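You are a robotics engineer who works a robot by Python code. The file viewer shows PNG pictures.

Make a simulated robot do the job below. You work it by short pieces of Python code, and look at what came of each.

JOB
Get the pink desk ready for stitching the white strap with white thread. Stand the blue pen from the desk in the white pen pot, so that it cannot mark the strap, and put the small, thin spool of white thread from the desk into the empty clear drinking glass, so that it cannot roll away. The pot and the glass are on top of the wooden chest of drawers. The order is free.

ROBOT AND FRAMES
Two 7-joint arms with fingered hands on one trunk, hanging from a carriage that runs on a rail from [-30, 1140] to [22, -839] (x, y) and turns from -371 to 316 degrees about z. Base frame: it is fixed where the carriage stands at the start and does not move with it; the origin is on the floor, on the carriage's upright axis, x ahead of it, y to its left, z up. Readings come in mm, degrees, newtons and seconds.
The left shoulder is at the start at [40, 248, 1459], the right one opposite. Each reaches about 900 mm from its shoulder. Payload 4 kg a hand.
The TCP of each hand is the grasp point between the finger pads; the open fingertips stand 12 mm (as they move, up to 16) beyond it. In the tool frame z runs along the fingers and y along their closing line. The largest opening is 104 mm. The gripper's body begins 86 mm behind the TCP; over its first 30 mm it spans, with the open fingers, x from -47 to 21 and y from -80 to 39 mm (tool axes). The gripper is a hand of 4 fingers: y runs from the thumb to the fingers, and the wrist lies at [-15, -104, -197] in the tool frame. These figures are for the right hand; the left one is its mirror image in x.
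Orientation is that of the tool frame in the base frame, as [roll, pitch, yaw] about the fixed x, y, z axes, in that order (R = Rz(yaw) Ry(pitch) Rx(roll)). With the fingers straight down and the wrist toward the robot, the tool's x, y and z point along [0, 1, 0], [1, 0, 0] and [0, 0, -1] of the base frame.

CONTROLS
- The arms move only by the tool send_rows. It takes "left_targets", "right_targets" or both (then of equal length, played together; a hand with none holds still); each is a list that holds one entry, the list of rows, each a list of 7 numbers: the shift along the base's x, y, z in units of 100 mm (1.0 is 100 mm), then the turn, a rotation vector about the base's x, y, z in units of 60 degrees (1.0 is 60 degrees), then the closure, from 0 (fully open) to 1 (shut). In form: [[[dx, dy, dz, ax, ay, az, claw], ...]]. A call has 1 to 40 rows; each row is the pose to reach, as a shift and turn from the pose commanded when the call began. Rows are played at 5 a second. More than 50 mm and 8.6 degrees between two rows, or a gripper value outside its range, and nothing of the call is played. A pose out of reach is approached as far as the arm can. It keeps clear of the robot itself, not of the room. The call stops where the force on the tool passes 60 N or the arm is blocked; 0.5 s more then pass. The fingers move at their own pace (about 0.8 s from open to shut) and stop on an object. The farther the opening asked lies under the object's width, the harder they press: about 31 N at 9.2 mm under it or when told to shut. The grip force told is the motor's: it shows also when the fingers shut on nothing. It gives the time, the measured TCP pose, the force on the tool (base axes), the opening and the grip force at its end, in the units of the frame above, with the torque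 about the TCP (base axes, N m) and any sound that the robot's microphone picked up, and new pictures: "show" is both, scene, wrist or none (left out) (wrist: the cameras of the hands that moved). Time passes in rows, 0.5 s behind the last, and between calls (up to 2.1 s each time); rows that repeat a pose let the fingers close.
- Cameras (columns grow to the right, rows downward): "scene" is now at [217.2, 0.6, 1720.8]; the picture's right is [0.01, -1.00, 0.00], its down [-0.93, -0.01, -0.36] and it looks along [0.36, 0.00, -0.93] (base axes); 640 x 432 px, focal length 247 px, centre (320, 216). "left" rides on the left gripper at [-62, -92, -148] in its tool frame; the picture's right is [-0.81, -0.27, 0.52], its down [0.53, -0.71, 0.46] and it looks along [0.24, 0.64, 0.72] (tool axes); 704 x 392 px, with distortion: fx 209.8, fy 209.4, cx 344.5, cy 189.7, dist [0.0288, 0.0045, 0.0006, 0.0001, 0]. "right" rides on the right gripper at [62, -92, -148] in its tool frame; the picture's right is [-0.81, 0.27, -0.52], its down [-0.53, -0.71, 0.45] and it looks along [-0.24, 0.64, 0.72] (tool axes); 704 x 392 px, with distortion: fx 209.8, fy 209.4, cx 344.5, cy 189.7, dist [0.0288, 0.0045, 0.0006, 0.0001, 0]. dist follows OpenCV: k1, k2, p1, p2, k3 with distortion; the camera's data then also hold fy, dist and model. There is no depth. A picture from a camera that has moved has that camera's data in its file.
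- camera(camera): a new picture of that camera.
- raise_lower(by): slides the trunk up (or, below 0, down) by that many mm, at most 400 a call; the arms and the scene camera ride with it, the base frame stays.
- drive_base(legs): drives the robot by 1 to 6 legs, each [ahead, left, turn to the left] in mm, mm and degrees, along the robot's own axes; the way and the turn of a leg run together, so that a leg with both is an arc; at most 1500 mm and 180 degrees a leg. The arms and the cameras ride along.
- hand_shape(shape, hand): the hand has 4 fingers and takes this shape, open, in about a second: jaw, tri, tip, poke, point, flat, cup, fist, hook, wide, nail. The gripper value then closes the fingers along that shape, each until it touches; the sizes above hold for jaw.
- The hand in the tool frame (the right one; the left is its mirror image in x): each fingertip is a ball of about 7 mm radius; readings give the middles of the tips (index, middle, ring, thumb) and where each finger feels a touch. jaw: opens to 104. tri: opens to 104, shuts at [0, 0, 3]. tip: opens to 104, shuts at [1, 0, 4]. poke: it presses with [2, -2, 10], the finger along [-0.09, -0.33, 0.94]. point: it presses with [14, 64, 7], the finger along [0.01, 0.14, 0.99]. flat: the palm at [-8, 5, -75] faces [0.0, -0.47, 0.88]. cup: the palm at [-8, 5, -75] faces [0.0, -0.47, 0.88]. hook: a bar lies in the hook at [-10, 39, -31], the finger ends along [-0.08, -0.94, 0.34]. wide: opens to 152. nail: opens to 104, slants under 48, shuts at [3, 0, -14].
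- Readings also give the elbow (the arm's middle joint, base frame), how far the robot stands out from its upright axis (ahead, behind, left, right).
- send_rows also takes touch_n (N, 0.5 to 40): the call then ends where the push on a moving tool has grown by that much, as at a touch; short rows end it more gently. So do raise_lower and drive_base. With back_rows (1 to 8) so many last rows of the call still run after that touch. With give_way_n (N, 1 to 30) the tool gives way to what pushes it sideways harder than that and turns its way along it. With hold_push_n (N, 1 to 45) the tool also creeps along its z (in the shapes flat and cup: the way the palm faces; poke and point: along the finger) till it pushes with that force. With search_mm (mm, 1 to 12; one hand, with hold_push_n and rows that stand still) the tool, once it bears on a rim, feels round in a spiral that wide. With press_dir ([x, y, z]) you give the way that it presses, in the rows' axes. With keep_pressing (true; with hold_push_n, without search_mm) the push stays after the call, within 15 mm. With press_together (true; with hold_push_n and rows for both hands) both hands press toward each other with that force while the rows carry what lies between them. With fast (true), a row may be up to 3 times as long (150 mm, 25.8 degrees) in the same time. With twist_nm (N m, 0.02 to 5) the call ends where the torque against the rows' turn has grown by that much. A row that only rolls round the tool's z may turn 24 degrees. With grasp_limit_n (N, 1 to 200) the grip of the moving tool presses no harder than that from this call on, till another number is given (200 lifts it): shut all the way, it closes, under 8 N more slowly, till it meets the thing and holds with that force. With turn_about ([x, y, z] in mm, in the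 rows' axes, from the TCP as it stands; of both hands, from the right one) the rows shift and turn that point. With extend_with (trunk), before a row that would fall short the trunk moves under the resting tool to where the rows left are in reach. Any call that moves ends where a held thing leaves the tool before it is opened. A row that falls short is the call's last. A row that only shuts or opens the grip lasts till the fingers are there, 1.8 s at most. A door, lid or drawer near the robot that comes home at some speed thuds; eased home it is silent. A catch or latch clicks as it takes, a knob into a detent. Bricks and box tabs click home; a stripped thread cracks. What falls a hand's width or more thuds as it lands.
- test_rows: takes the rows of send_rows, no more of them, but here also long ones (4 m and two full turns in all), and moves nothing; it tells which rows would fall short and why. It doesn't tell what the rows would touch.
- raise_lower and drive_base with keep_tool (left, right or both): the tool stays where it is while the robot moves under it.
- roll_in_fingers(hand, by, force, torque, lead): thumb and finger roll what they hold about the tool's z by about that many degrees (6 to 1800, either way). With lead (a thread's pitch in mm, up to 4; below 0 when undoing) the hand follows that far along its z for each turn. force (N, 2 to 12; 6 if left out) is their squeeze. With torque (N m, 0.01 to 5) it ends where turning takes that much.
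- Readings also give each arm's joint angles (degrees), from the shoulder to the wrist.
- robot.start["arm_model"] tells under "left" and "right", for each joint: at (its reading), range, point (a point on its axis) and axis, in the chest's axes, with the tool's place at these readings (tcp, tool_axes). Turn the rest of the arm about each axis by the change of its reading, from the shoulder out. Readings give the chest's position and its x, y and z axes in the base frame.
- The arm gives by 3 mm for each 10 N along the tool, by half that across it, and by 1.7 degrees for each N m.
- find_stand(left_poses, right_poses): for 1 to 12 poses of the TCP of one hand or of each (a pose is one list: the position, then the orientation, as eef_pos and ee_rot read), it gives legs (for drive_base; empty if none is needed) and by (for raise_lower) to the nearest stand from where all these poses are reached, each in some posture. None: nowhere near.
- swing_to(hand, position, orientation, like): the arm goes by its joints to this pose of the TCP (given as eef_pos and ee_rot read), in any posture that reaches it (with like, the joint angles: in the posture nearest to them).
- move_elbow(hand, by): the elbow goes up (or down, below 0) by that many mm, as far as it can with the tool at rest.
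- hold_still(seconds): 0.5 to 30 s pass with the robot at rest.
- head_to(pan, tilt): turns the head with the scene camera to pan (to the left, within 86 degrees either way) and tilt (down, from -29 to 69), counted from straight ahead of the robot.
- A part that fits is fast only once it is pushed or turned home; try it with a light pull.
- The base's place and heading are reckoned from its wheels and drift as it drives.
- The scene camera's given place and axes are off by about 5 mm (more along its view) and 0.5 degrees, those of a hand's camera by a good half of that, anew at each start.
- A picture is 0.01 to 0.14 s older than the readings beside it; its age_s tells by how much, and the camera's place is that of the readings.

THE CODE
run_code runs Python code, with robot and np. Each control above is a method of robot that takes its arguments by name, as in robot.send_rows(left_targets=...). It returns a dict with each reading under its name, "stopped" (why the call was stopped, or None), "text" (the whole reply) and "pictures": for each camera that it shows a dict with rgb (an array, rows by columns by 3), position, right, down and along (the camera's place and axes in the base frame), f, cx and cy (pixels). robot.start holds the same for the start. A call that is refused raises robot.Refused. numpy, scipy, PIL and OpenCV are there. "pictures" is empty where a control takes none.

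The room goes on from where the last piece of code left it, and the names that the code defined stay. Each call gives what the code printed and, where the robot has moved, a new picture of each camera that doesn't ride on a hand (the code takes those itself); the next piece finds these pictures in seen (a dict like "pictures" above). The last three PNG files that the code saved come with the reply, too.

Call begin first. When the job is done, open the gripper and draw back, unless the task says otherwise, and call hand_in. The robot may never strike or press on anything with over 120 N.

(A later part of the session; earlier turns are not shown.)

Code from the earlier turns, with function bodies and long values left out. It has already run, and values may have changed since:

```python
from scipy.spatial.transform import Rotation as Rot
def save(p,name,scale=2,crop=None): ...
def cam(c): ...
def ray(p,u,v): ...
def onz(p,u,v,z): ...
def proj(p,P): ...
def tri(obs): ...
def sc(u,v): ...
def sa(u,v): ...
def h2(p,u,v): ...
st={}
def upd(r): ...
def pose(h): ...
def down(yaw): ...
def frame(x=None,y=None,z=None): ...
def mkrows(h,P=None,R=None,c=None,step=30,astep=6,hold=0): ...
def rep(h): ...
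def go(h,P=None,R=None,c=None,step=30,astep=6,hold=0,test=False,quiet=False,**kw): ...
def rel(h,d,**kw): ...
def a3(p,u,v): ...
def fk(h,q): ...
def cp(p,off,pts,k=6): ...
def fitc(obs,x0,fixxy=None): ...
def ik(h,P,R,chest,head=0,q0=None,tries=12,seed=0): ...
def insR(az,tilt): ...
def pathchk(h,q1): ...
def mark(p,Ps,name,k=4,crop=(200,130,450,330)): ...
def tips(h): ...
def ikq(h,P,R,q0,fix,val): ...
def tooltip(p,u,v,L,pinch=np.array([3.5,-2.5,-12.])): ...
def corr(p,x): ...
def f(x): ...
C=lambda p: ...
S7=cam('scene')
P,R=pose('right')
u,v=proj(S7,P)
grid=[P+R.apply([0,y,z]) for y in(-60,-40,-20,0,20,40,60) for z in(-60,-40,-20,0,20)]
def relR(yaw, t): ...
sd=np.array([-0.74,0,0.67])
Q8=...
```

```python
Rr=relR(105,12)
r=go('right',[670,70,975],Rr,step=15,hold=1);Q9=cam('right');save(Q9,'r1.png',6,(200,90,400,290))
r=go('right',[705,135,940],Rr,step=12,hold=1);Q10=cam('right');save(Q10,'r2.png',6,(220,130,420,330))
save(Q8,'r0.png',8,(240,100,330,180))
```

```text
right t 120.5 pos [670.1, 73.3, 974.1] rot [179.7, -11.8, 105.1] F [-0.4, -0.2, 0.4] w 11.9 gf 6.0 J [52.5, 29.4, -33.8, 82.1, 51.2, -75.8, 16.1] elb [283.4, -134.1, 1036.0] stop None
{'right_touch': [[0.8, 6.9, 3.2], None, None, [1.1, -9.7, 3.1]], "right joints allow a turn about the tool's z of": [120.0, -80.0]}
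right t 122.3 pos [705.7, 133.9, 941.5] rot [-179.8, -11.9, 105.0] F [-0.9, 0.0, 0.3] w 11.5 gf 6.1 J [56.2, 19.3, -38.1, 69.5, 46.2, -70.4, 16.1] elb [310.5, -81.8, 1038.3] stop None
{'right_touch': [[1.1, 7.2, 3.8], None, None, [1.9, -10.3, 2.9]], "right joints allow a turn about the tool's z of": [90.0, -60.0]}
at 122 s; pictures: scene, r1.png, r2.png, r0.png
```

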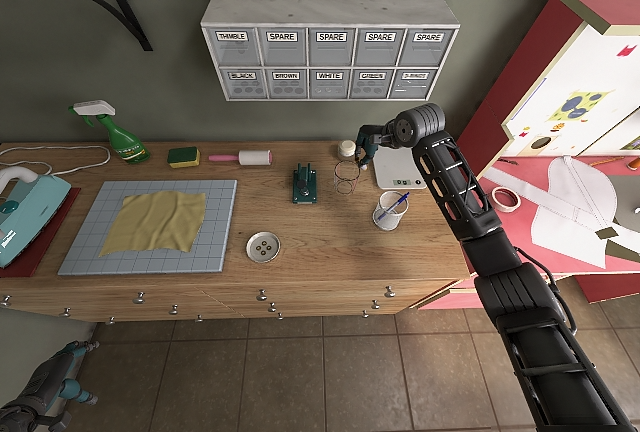

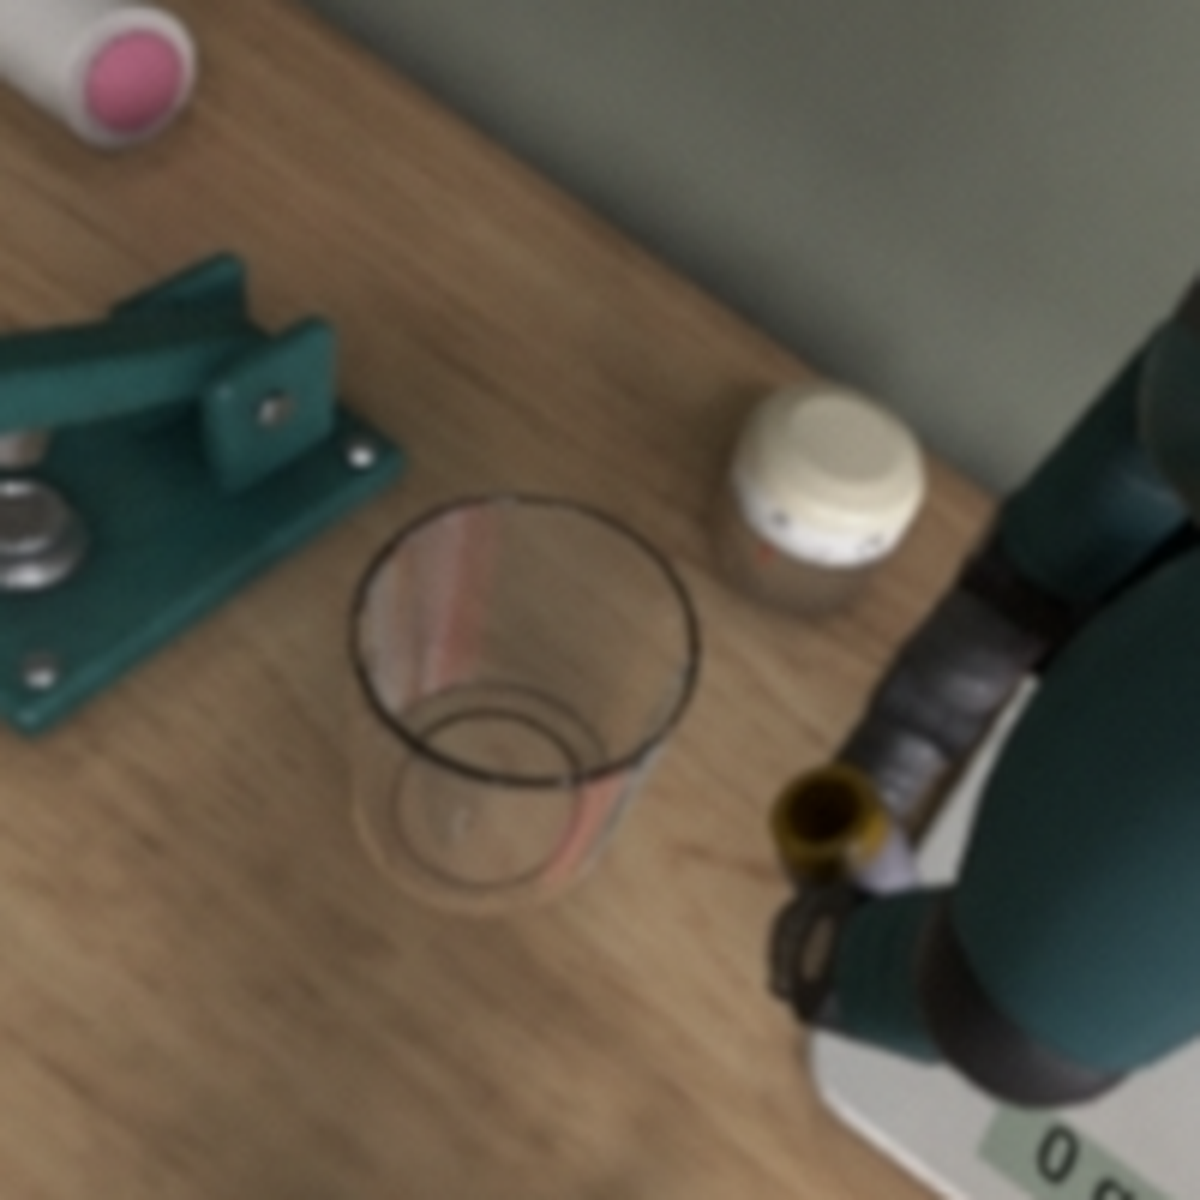

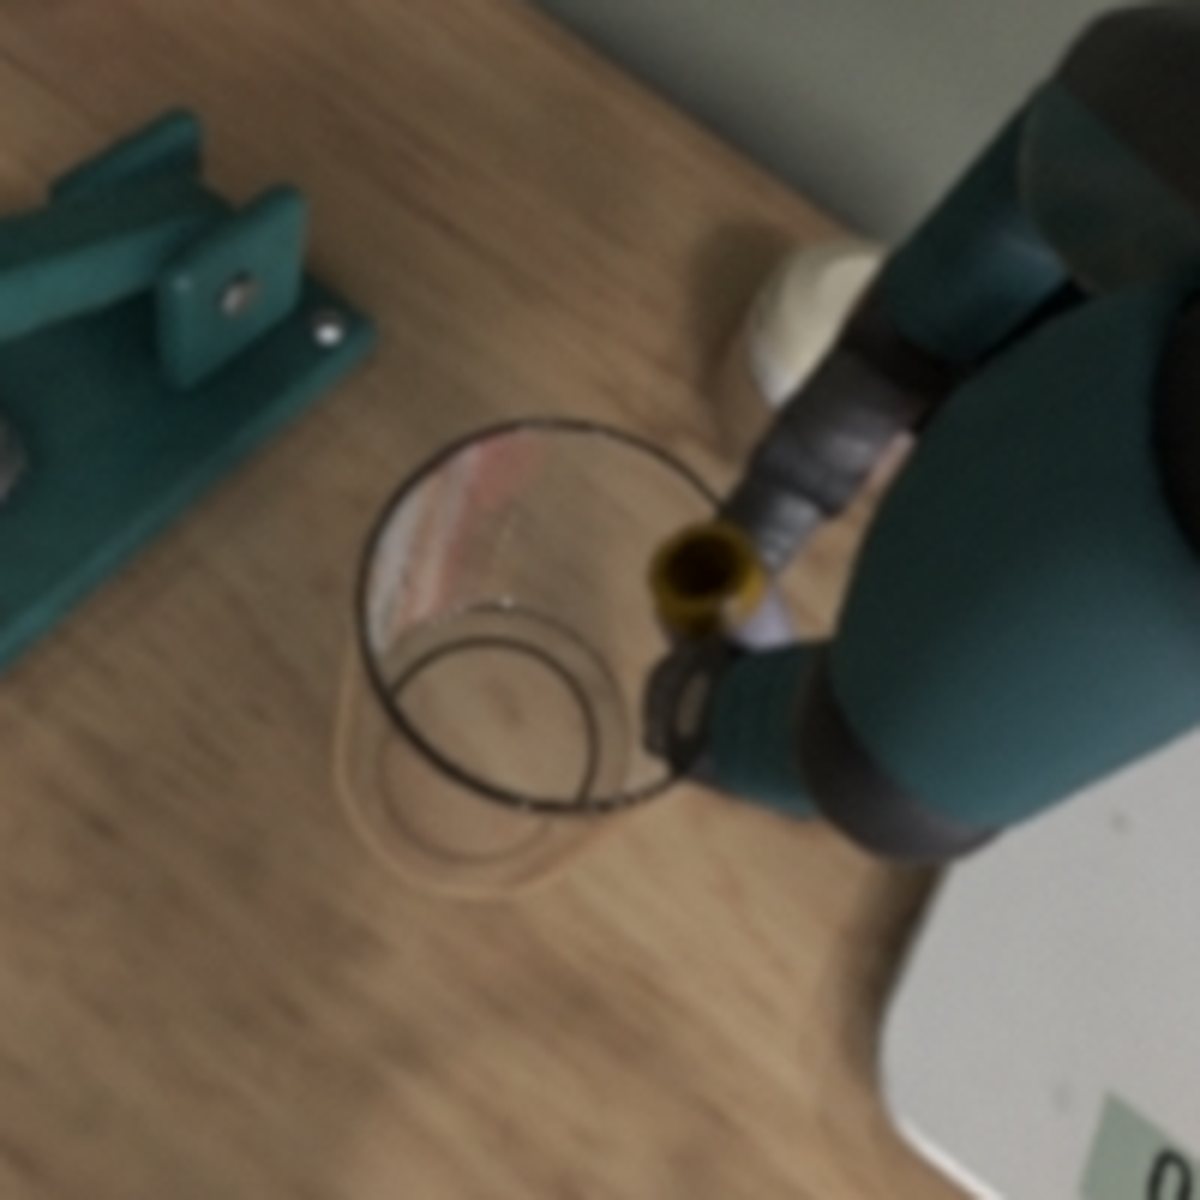

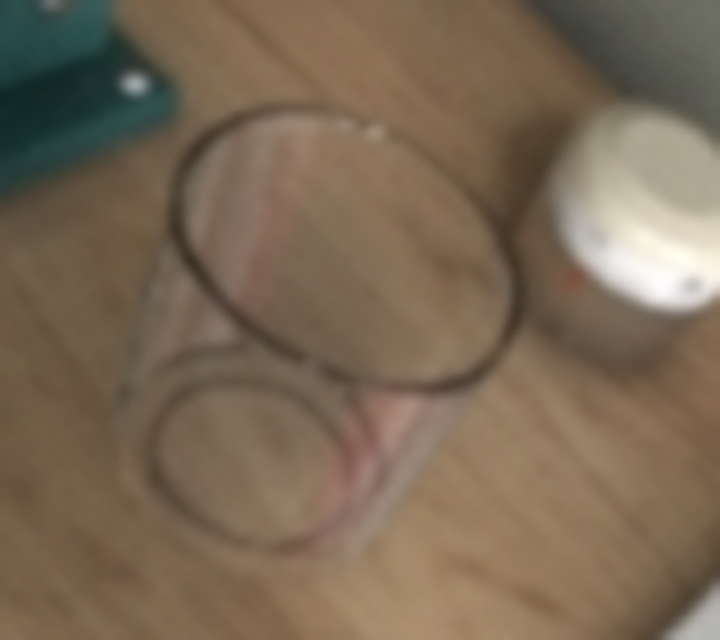

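```python
g9=cp(C(Q9),(200,90),[(510,497),(620,528),(697,650),(650,748),(540,783),(420,748),(354,635),(400,535)])
g10=cp(C(Q10),(220,130),[(550,425),(660,455),(715,505),(660,785),(570,808),(470,780),(390,705),(362,600),(410,485)])
g8=cp(C(Q8),(240,100),[(290,108),(375,132),(470,200),(517,295),(480,372),(410,388),(310,362),(210,288),(177,205),(210,135)],8)
gr=fitc(g8+g9+g10,[722,162,876,38]);print(gr)
b9=cp(C(Q9),(200,90),[(490,711),(555,738),(580,800),(490,885),(398,805)]);b10=cp(C(Q10),(220,130),[(490,641),(565,672),(595,750),(480,858),(385,765),(410,675)]);b8=cp(C(Q8),(240,100),[(230,382),(310,410),(352,475),(275,548),(190,520),(153,450)],8)
print(fitc(b8+b9+b10,[722,162,790,25]))
r=upd(robot.head_to(pan=-8,tilt=50));S9=r['pictures']['scene'];P,R=pose('right');u,v=proj(S9,P);print(u,v)
cir=[np.array(gr[0][:3])+[gr[0][3]*np.cos(a),gr[0][3]*np.sin(a),0] for a in np.linspace(0,6.28,16)]
mark(S9,cir+[tips('right')[i] for i in (0,3)]+[P+R.apply(np.array([.5,-2,3])+45*sd)],'s.png',10,(int(u)-50,int(v)-50,int(u)+60,int(v)+60))
```

```text
(array([721.43, 156.8 , 873.17,  39.04]), np.float64(0.8685945429806077))
(array([723.46, 156.9 , 781.54,  26.57]), np.float64(1.124715447388648))
335.40765812039297 206.91874865109565
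at 123 s; pictures: scene, s.png
```

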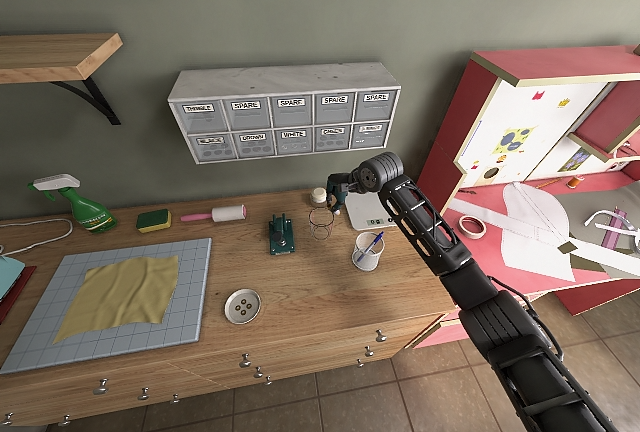

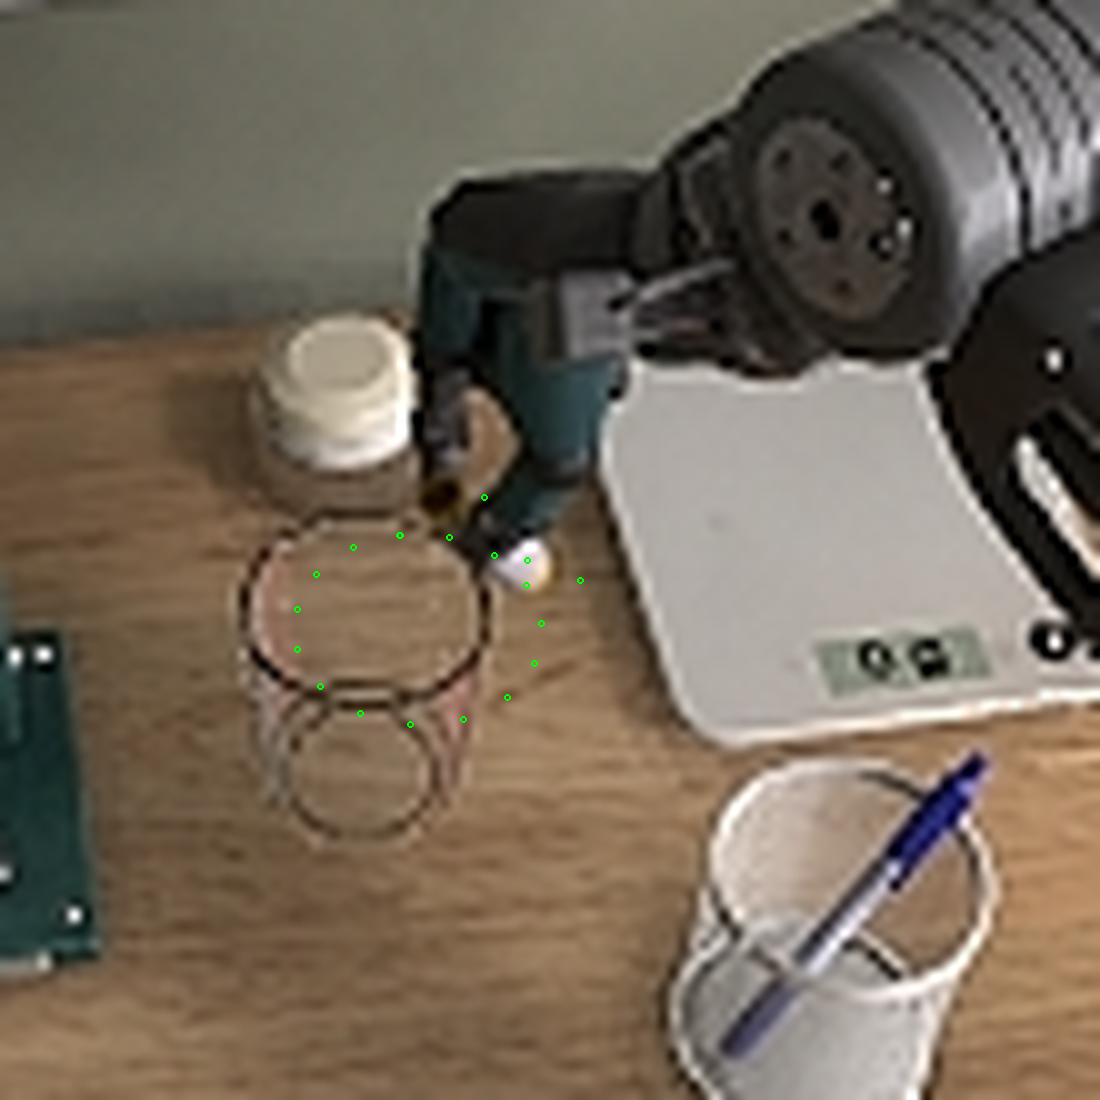

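```python
def toolx(p,P,R,u,v,x):
    o,d=ray(p,u,v);o=R.inv().apply(o-P);d=R.inv().apply(d);return o+d*(x-o[0])/d[0]
P,R=pose('right')
for n,(u,v),xs in [('thumb IP pin',(690,712),(8,10,12)),('thumb mid MCP',(880,750),(8,12,16)),('index DIP',(795,490),(2,4,6)),('index PIP',(895,365),(4,7,10))]:
    print(n,[toolx(C(Q10),P,R,u/6+220-.5,v/6+130-.5,x) for x in xs])
gc=np.array([721.5,157,874.]);xh=np.array([-0.259,0.966,0]);yh=np.array([0.966,0.259,0])
pin=np.array([.5,-2,3.])
def tgt(depth,ox=9,oy=2): return gc+xh*ox+yh*oy+[0,0,-depth]-Rr.apply(pin)
print(tgt(10))
go('right',tgt(-55),Rr,step=10)
r=go('right',tgt(-8),Rr,step=5,touch_n=1.8)
Q11=cam('right');mark(C(Q11),cir,'r.png',6,(240,130,440,330));S10=cam('scene');save(S10,'s.png',10,(280,170,380,260))
```

```text
thumb IP pin [array([  8.  , -30.12, -20.56]), array([ 10.  , -32.56, -25.54]), array([ 12.  , -35.  , -30.51])]
thumb mid MCP [array([  8.  , -45.2 , -62.33]), array([ 12.  , -48.88, -68.96]), array([ 16.  , -52.57, -75.59])]
index DIP [array([  2.  ,   8.76, -15.08]), array([  4.  ,   5.2 , -19.72]), array([  6.  ,   1.64, -24.36])]
index PIP [array([  4.  ,  17.21, -37.63]), array([  7.  ,  11.21, -43.6 ]), array([ 10.  ,   5.21, -49.57])]
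[723.32 165.65 866.83]
right t 124.7 pos [723.7, 164.5, 932.2] rot [-179.9, -12.3, 105.0] F [-0.3, 0.4, 0.7] w 11.5 gf 6.1 J [59.0, 13.9, -39.4, 61.5, 44.7, -67.3, 15.4] elb [316.8, -51.0, 1046.0] stop None
{'right_touch': [[1.2, 7.5, 4.0], None, None, [2.3, -10.2, 3.7]], "right joints allow a turn about the tool's z of": [80.0, -50.0]}
right t 127.0 pos [723.2, 166.0, 884.6] rot [-179.9, -11.8, 105.0] F [-0.8, 0.3, -0.3] w 12.6 gf 6.3 J [56.0, 12.9, -40.2, 58.5, 43.4, -62.6, 13.8] elb [308.7, -47.1, 1032.5] stop None
{'right_touch': [[1.5, 6.7, 4.3], None, None, [0.8, -10.3, 3.0]], "right joints allow a turn about the tool's z of": [70.0, -40.0]}
at 127 s; pictures: scene, r.png, s.png
```

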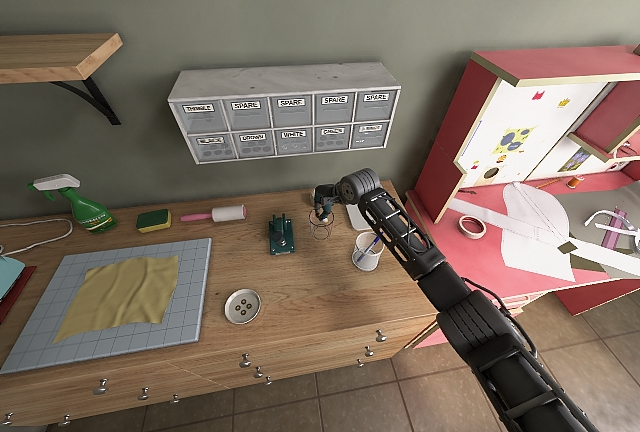

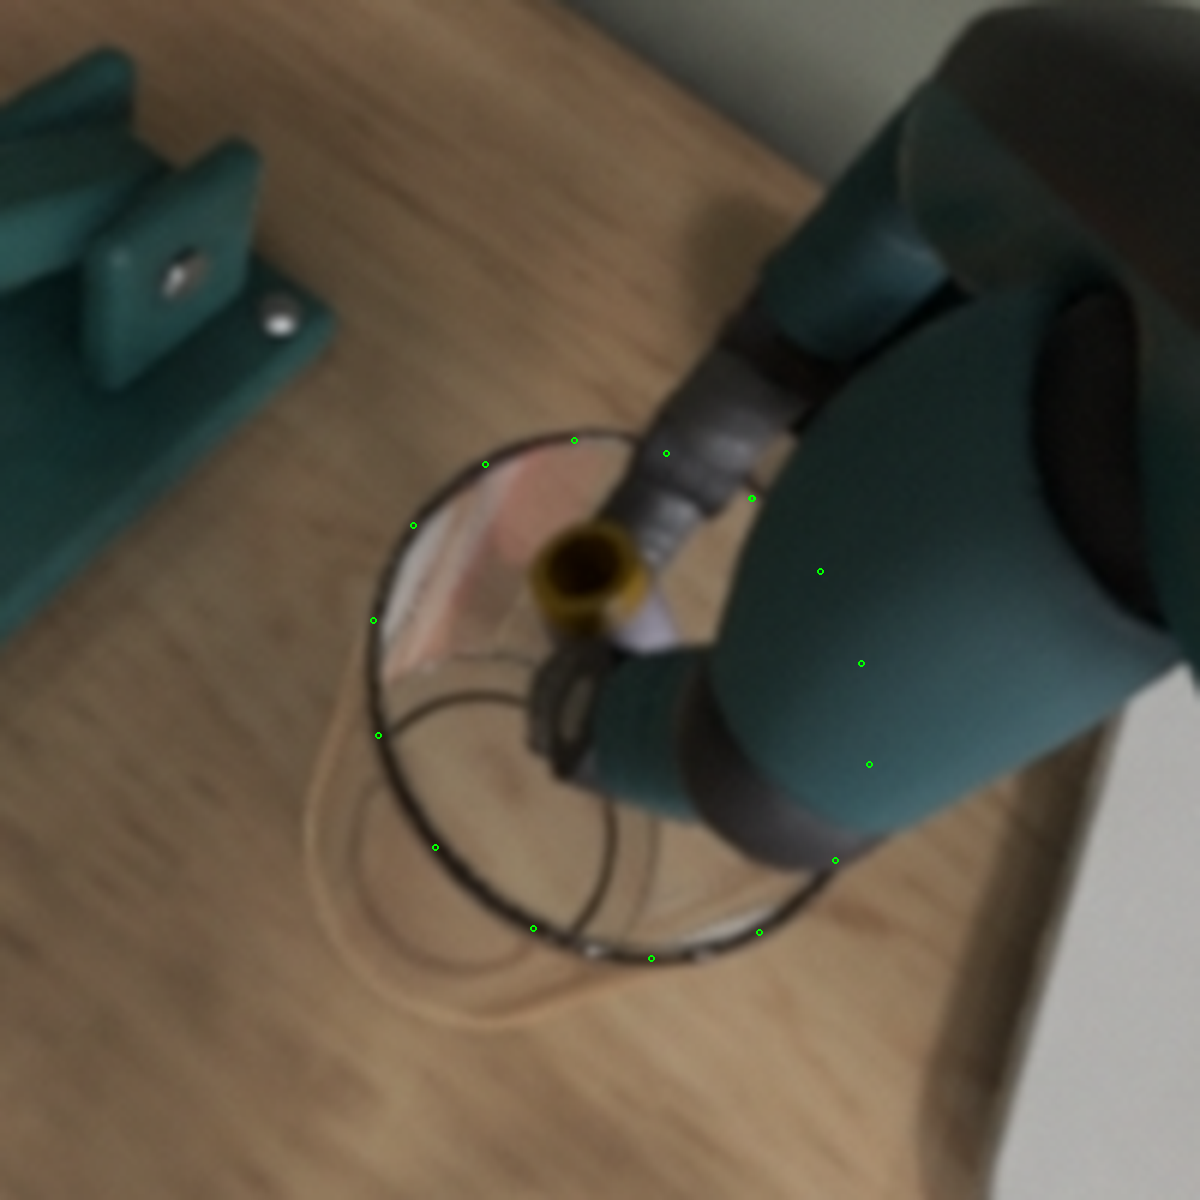

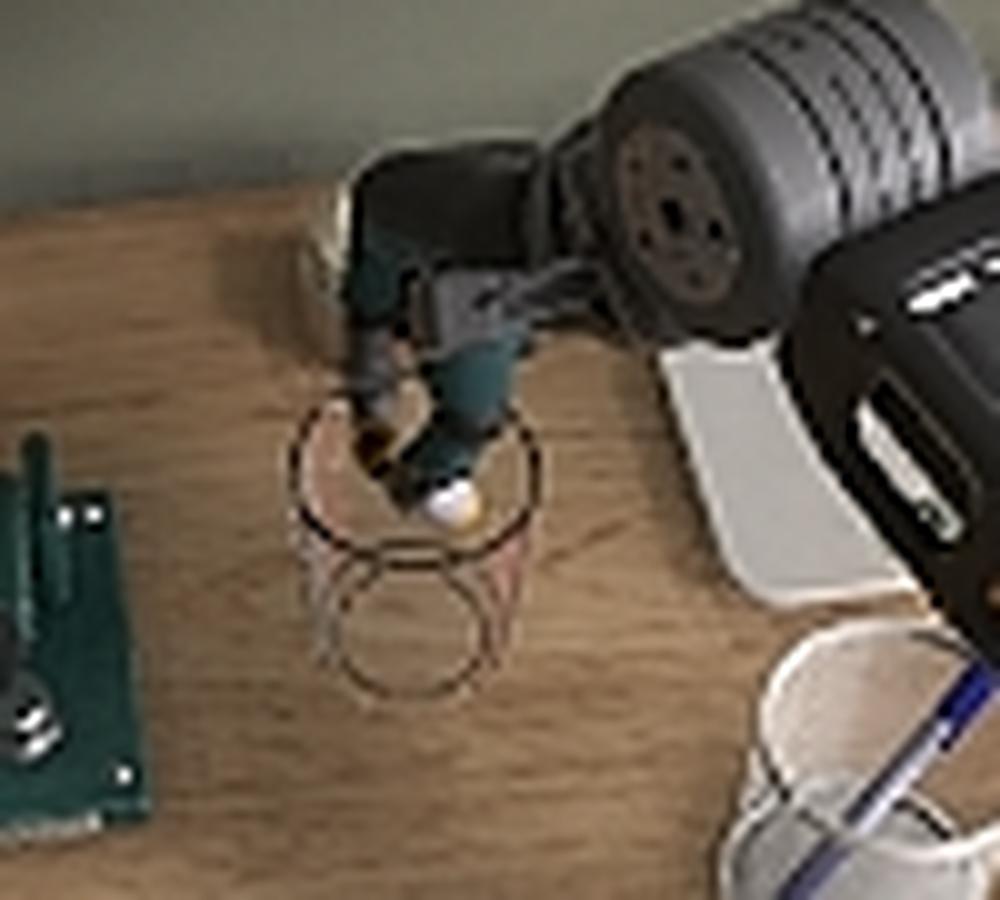

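```python
r=go('right',tgt(-4,8,6),Rr,step=3,touch_n=1.8)
r=go('right',tgt(18,8,6),Rr,step=2,touch_n=1.8)
Q12=cam('right');mark(C(Q12),cir,'r.png',6,(240,130,440,330));S11=cam('scene');save(S11,'s.png',10,(280,170,380,260))
```

```text
right t 127.8 pos [726.2, 166.7, 879.4] rot [-179.9, -12.4, 104.8] F [-0.8, 1.0, -0.8] w 12.6 gf 6.0 J [56.3, 12.3, -39.9, 56.6, 43.9, -61.4, 12.8] elb [314.8, -40.8, 1033.7] stop None
{'right_touch': [[0.8, 7.0, 4.6], None, None, [2.1, -9.7, 3.7]], "right joints allow a turn about the tool's z of": [70.0, -40.0]}
right t 130.4 pos [728.1, 165.2, 860.4] rot [179.9, -11.8, 105.0] F [-0.3, 0.0, 0.4] w 13.2 gf 5.7 J [55.3, 11.7, -40.2, 54.4, 43.4, -58.9, 11.5] elb [309.5, -39.8, 1026.6] stop None
{'right_touch': [[1.7, 6.9, 4.2], None, None, [1.4, -9.8, 2.6]], "right joints allow a turn about the tool's z of": [70.0, -40.0]}
at 130 s; pictures: scene, r.png, s.png
```

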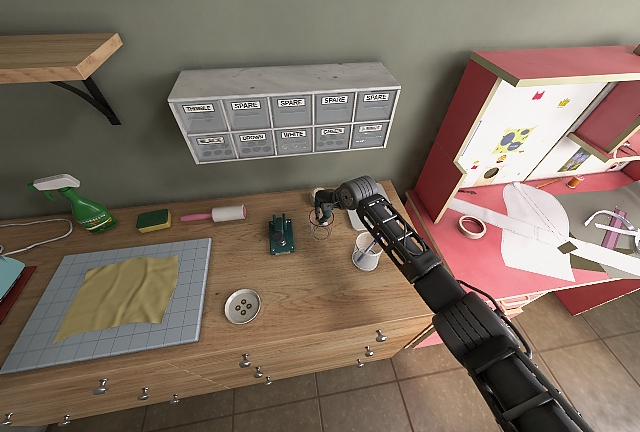

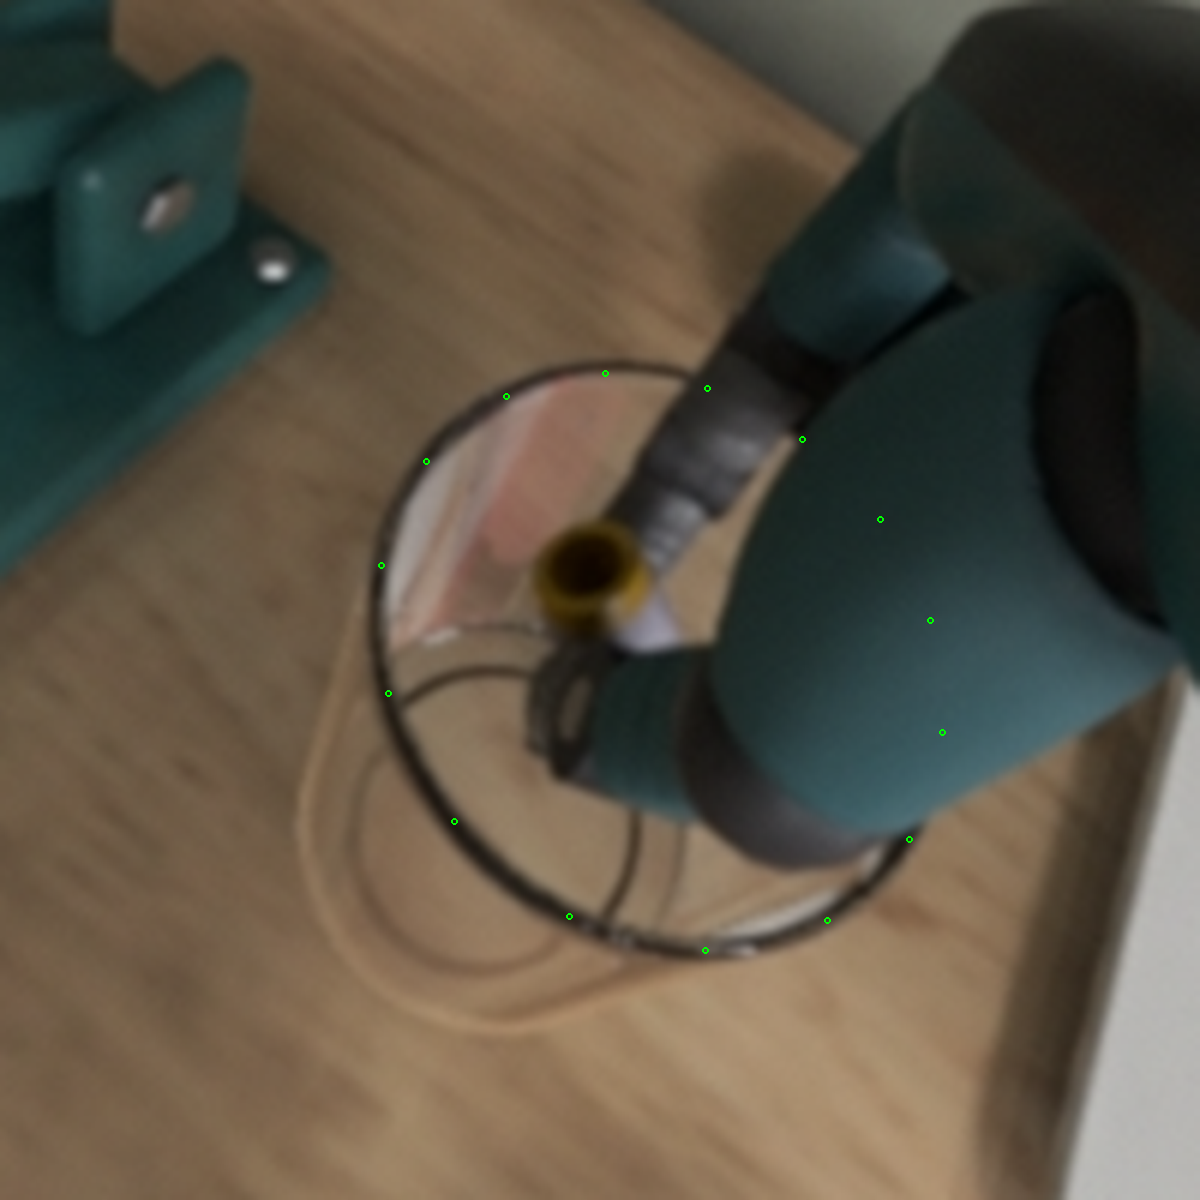

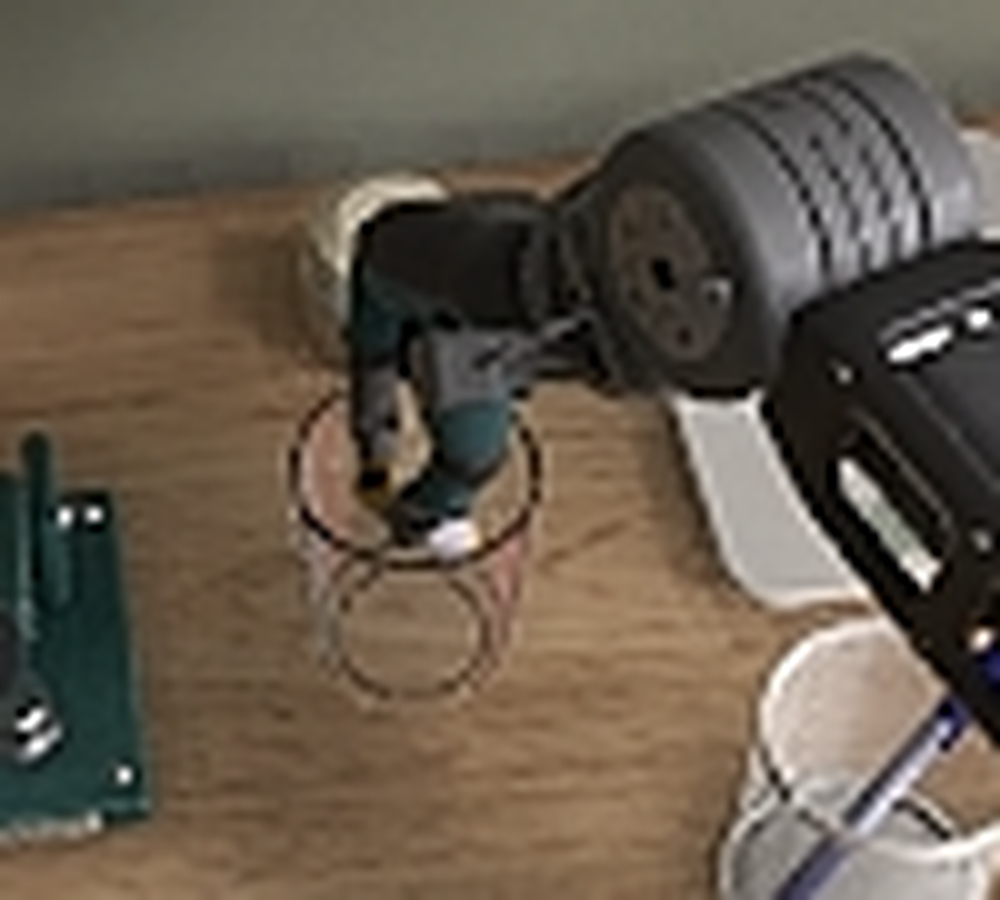

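```python
r=go('right',tgt(25,8,5),Rr,step=1.5,touch_n=1.8)
if r['stopped']: r=rel('right',[0,0,4])
r=go('right',c=0.80,hold=4)
Q13=cam('right');save(Q13,'r.png',6,(240,130,440,330));S12=cam('scene');save(S12,'s.png',10,(280,170,380,260))
```

```text
right t 132.0 pos [726.0, 166.4, 852.0] rot [179.9, -11.8, 105.0] F [-0.6, 0.1, 0.1] w 13.2 gf 5.6 J [54.7, 11.5, -40.2, 54.1, 43.2, -58.0, 11.4] elb [308.7, -38.3, 1026.2] stop None
{'right_touch': [[0.8, 7.6, 4.0], None, None, [1.8, -10.4, 2.7]], "right joints allow a turn about the tool's z of": [70.0, -40.0]}
right t 133.9 pos [725.9, 166.5, 852.0] rot [179.9, -11.8, 105.0] F [-1.4, -0.3, 0.8] w 19.7 gf 0.1 J [54.7, 11.5, -40.3, 54.2, 43.2, -58.0, 11.4] elb [308.7, -38.3, 1026.2] stop None
{'left_mean force': [-0.09, 0.22, 0.08], 'right_mean force': [-1.05, -0.41, 0.34], 'right_touch': [[2.0, 33.7, -21.3], None, None, [0.1, -37.8, -23.8]], "right joints allow a turn about the tool's z of": [70.0, -40.0]}
at 134 s; pictures: scene, r.png, s.png
```

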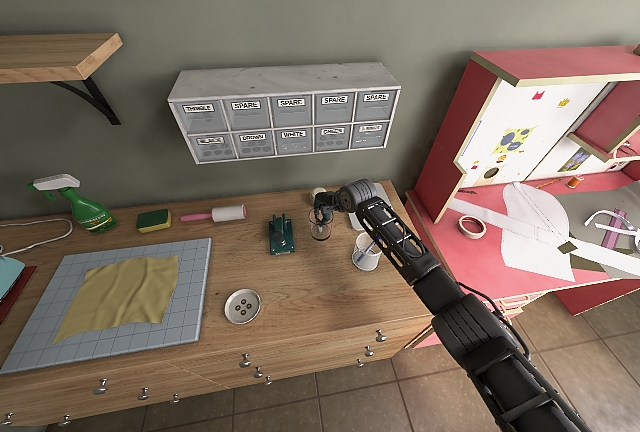

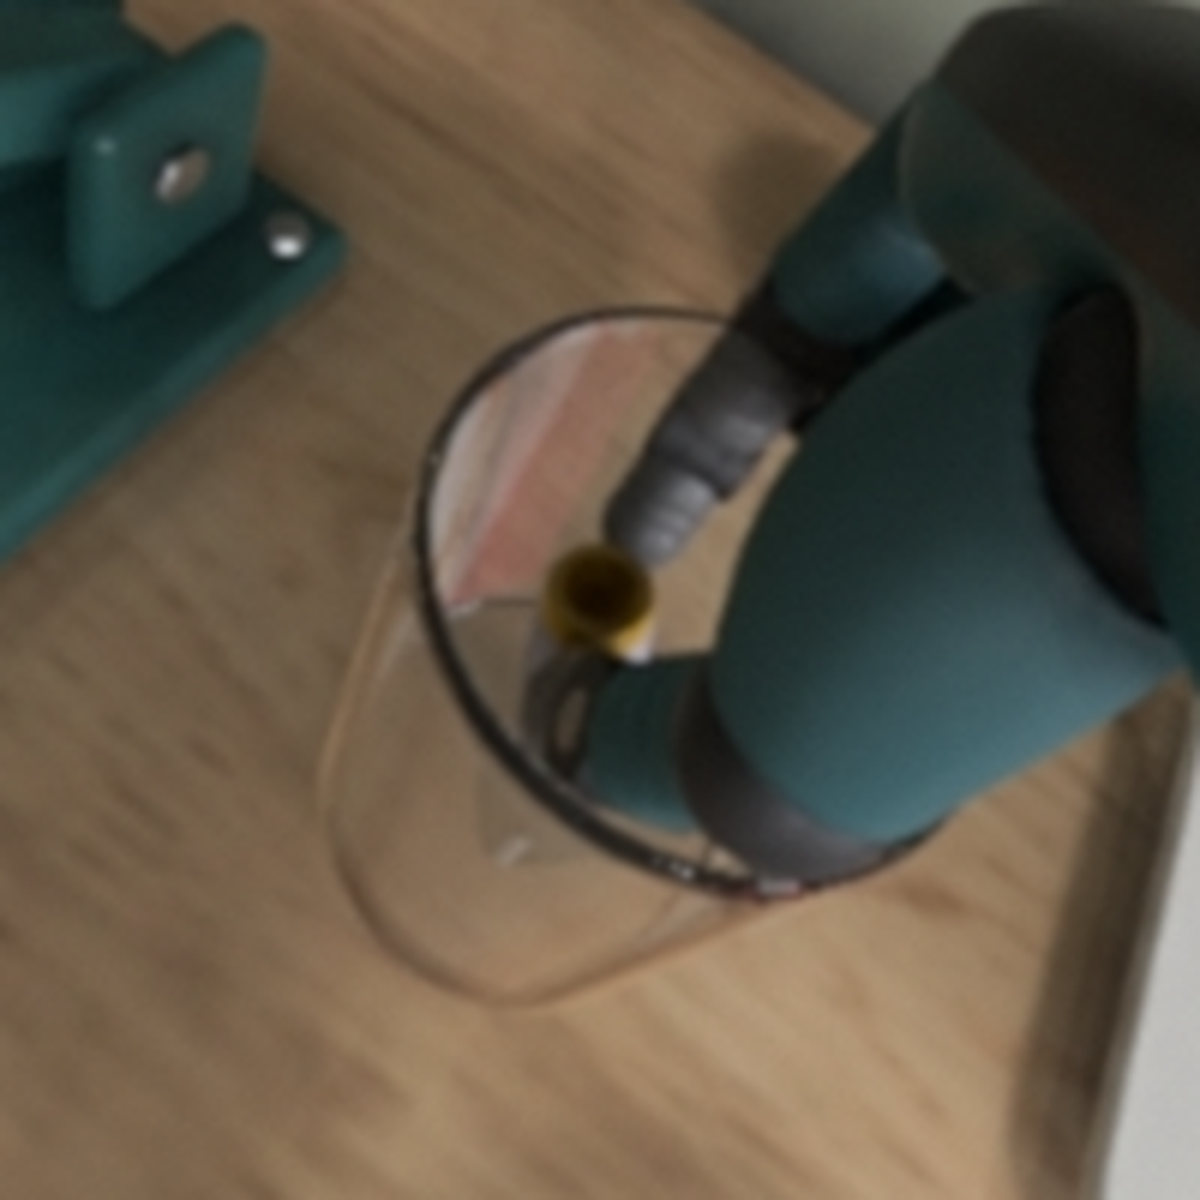

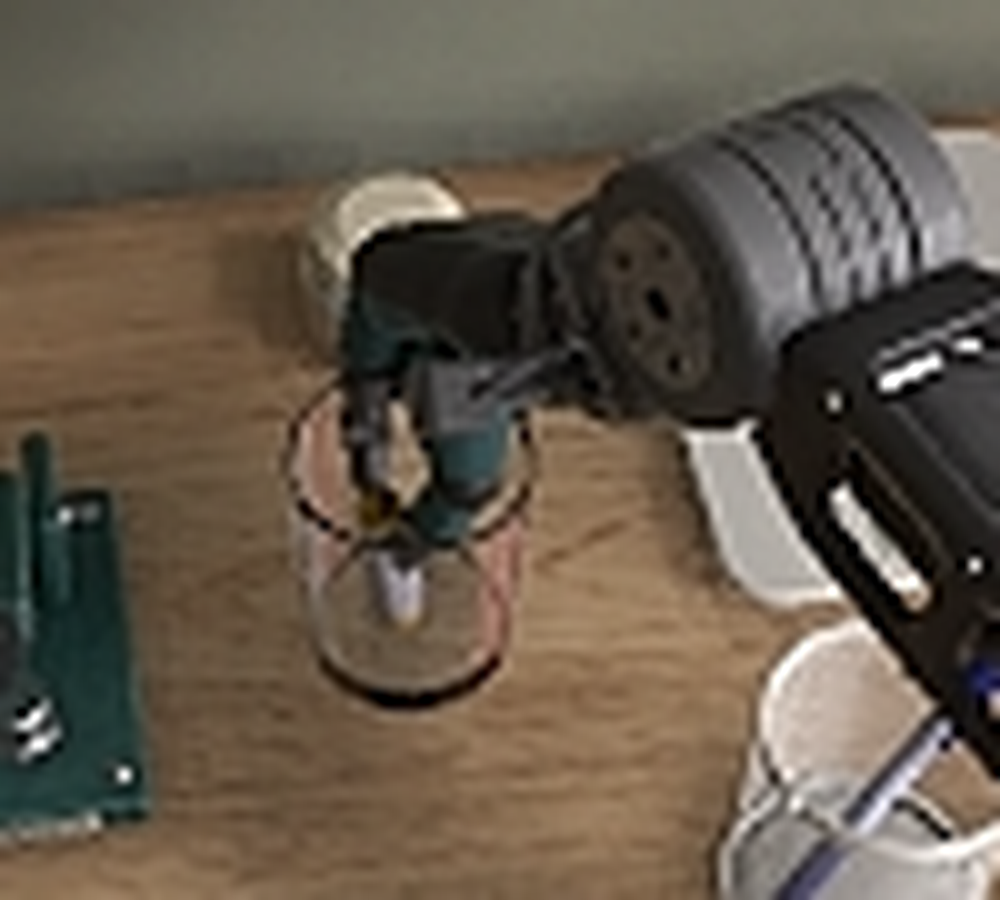

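```python
r=go('right',pose('right')[0]+[-2,-0.5,0],c=0.84,hold=4);print(st['right_fingertips'],r.get('right_touch'))
Q14=cam('right');mark(C(Q14),cir,'r.png',6,(240,130,440,330));S13=cam('scene');save(S13,'s.png',10,(280,170,380,260))
```

```text
right t 135.4 pos [723.6, 164.4, 852.4] rot [179.8, -11.8, 105.0] F [0.1, 0.4, 1.5] w 16.8 gf 0.0 J [54.2, 12.0, -40.2, 55.4, 43.0, -58.4, 11.8] elb [308.3, -41.6, 1022.1] stop stopped in row 4 (right hand): the held thing left the tool; the commanded pose is now the measured one
{'left_mean force': [-0.19, -0.1, -0.4], 'right_mean force': [-0.72, 0.0, 1.49], 'right_touch': [None, [-10.0, 32.6, -26.2], None, None], "right joints allow a turn about the tool's z of": [70.0, -40.0], 'stopped in row 4 (right hand)': 'the held thing left the tool; the commanded pose is now the measured one'}
[[0.1, 16.3, 3.9], [-8.3, -4.3, -46.8], [-24.2, -7.4, -55.5], [0.1, -15.7, 3.0]] [None, [-10.0, 32.6, -26.2], None, None]
at 136 s; pictures: scene, r.png, s.png
```

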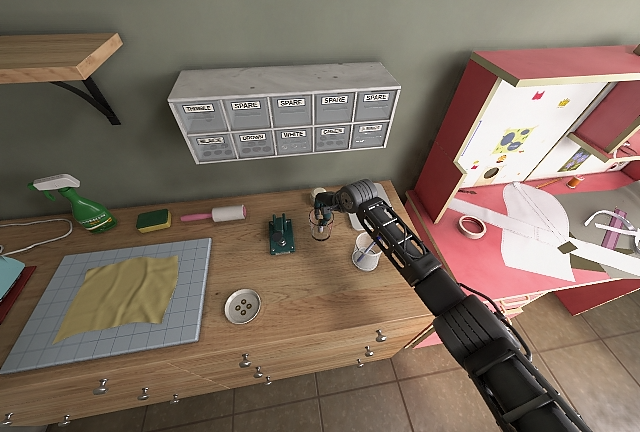

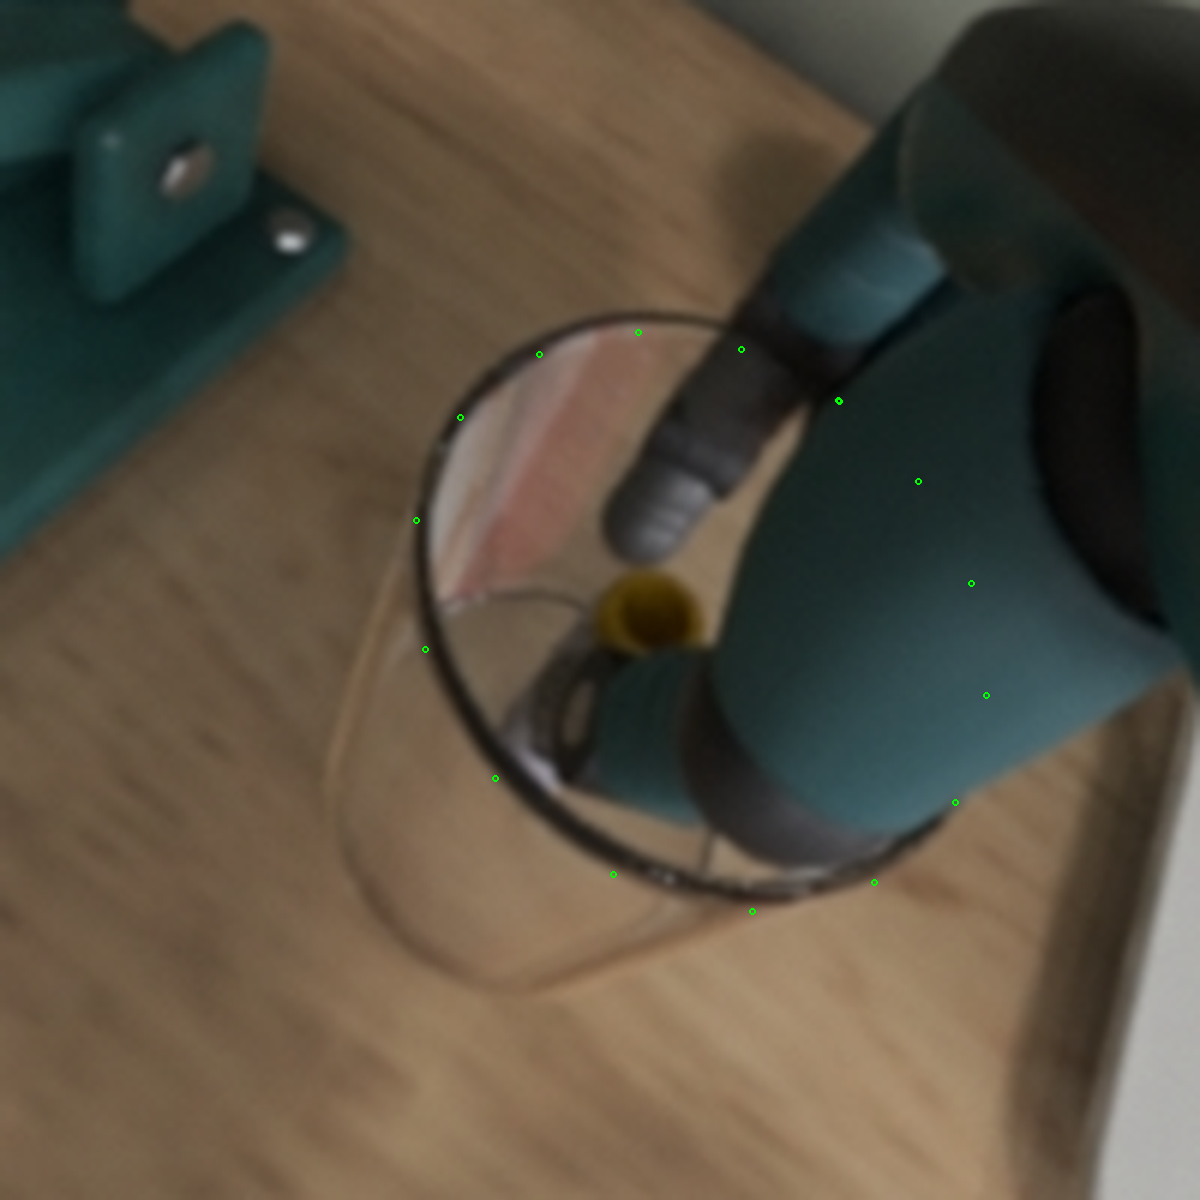

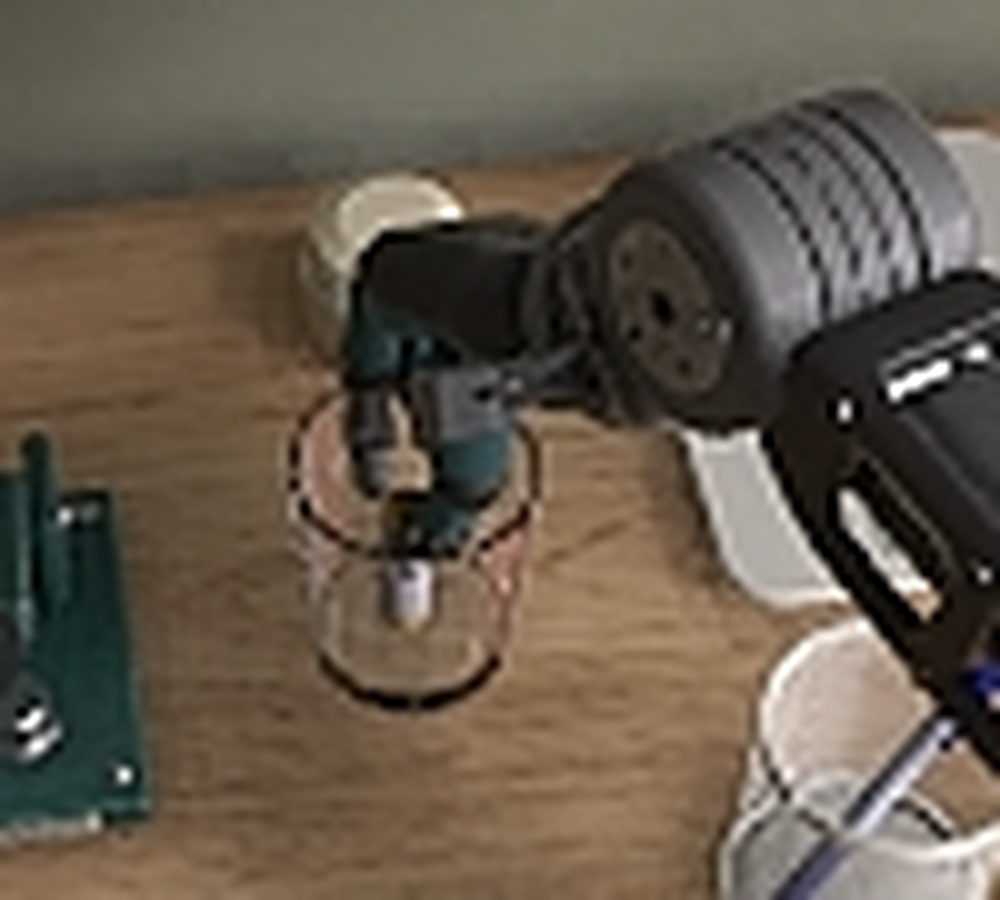

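```python
r=rel('right',[-1,0,9],step=1,hold=2);print(r.get('right_touch'))
Q15=cam('right');mark(C(Q15),cir,'r.png',6,(240,130,440,330));S14=cam('scene');save(S14,'s.png',10,(280,170,380,260))
```

```text
right t 138.1 pos [723.2, 164.4, 861.5] rot [179.9, -11.8, 105.0] F [0.0, 0.7, 0.5] w 16.9 gf 0.0 J [54.6, 12.3, -40.0, 56.6, 43.0, -59.6, 12.4] elb [308.7, -43.5, 1025.2] stop None
{'left_mean force': [-0.22, 0.11, -0.14], 'right_mean force': [-0.15, 0.3, 0.46], "right joints allow a turn about the tool's z of": [70.0, -40.0]}
None
at 138 s; pictures: scene, r.png, s.png
```

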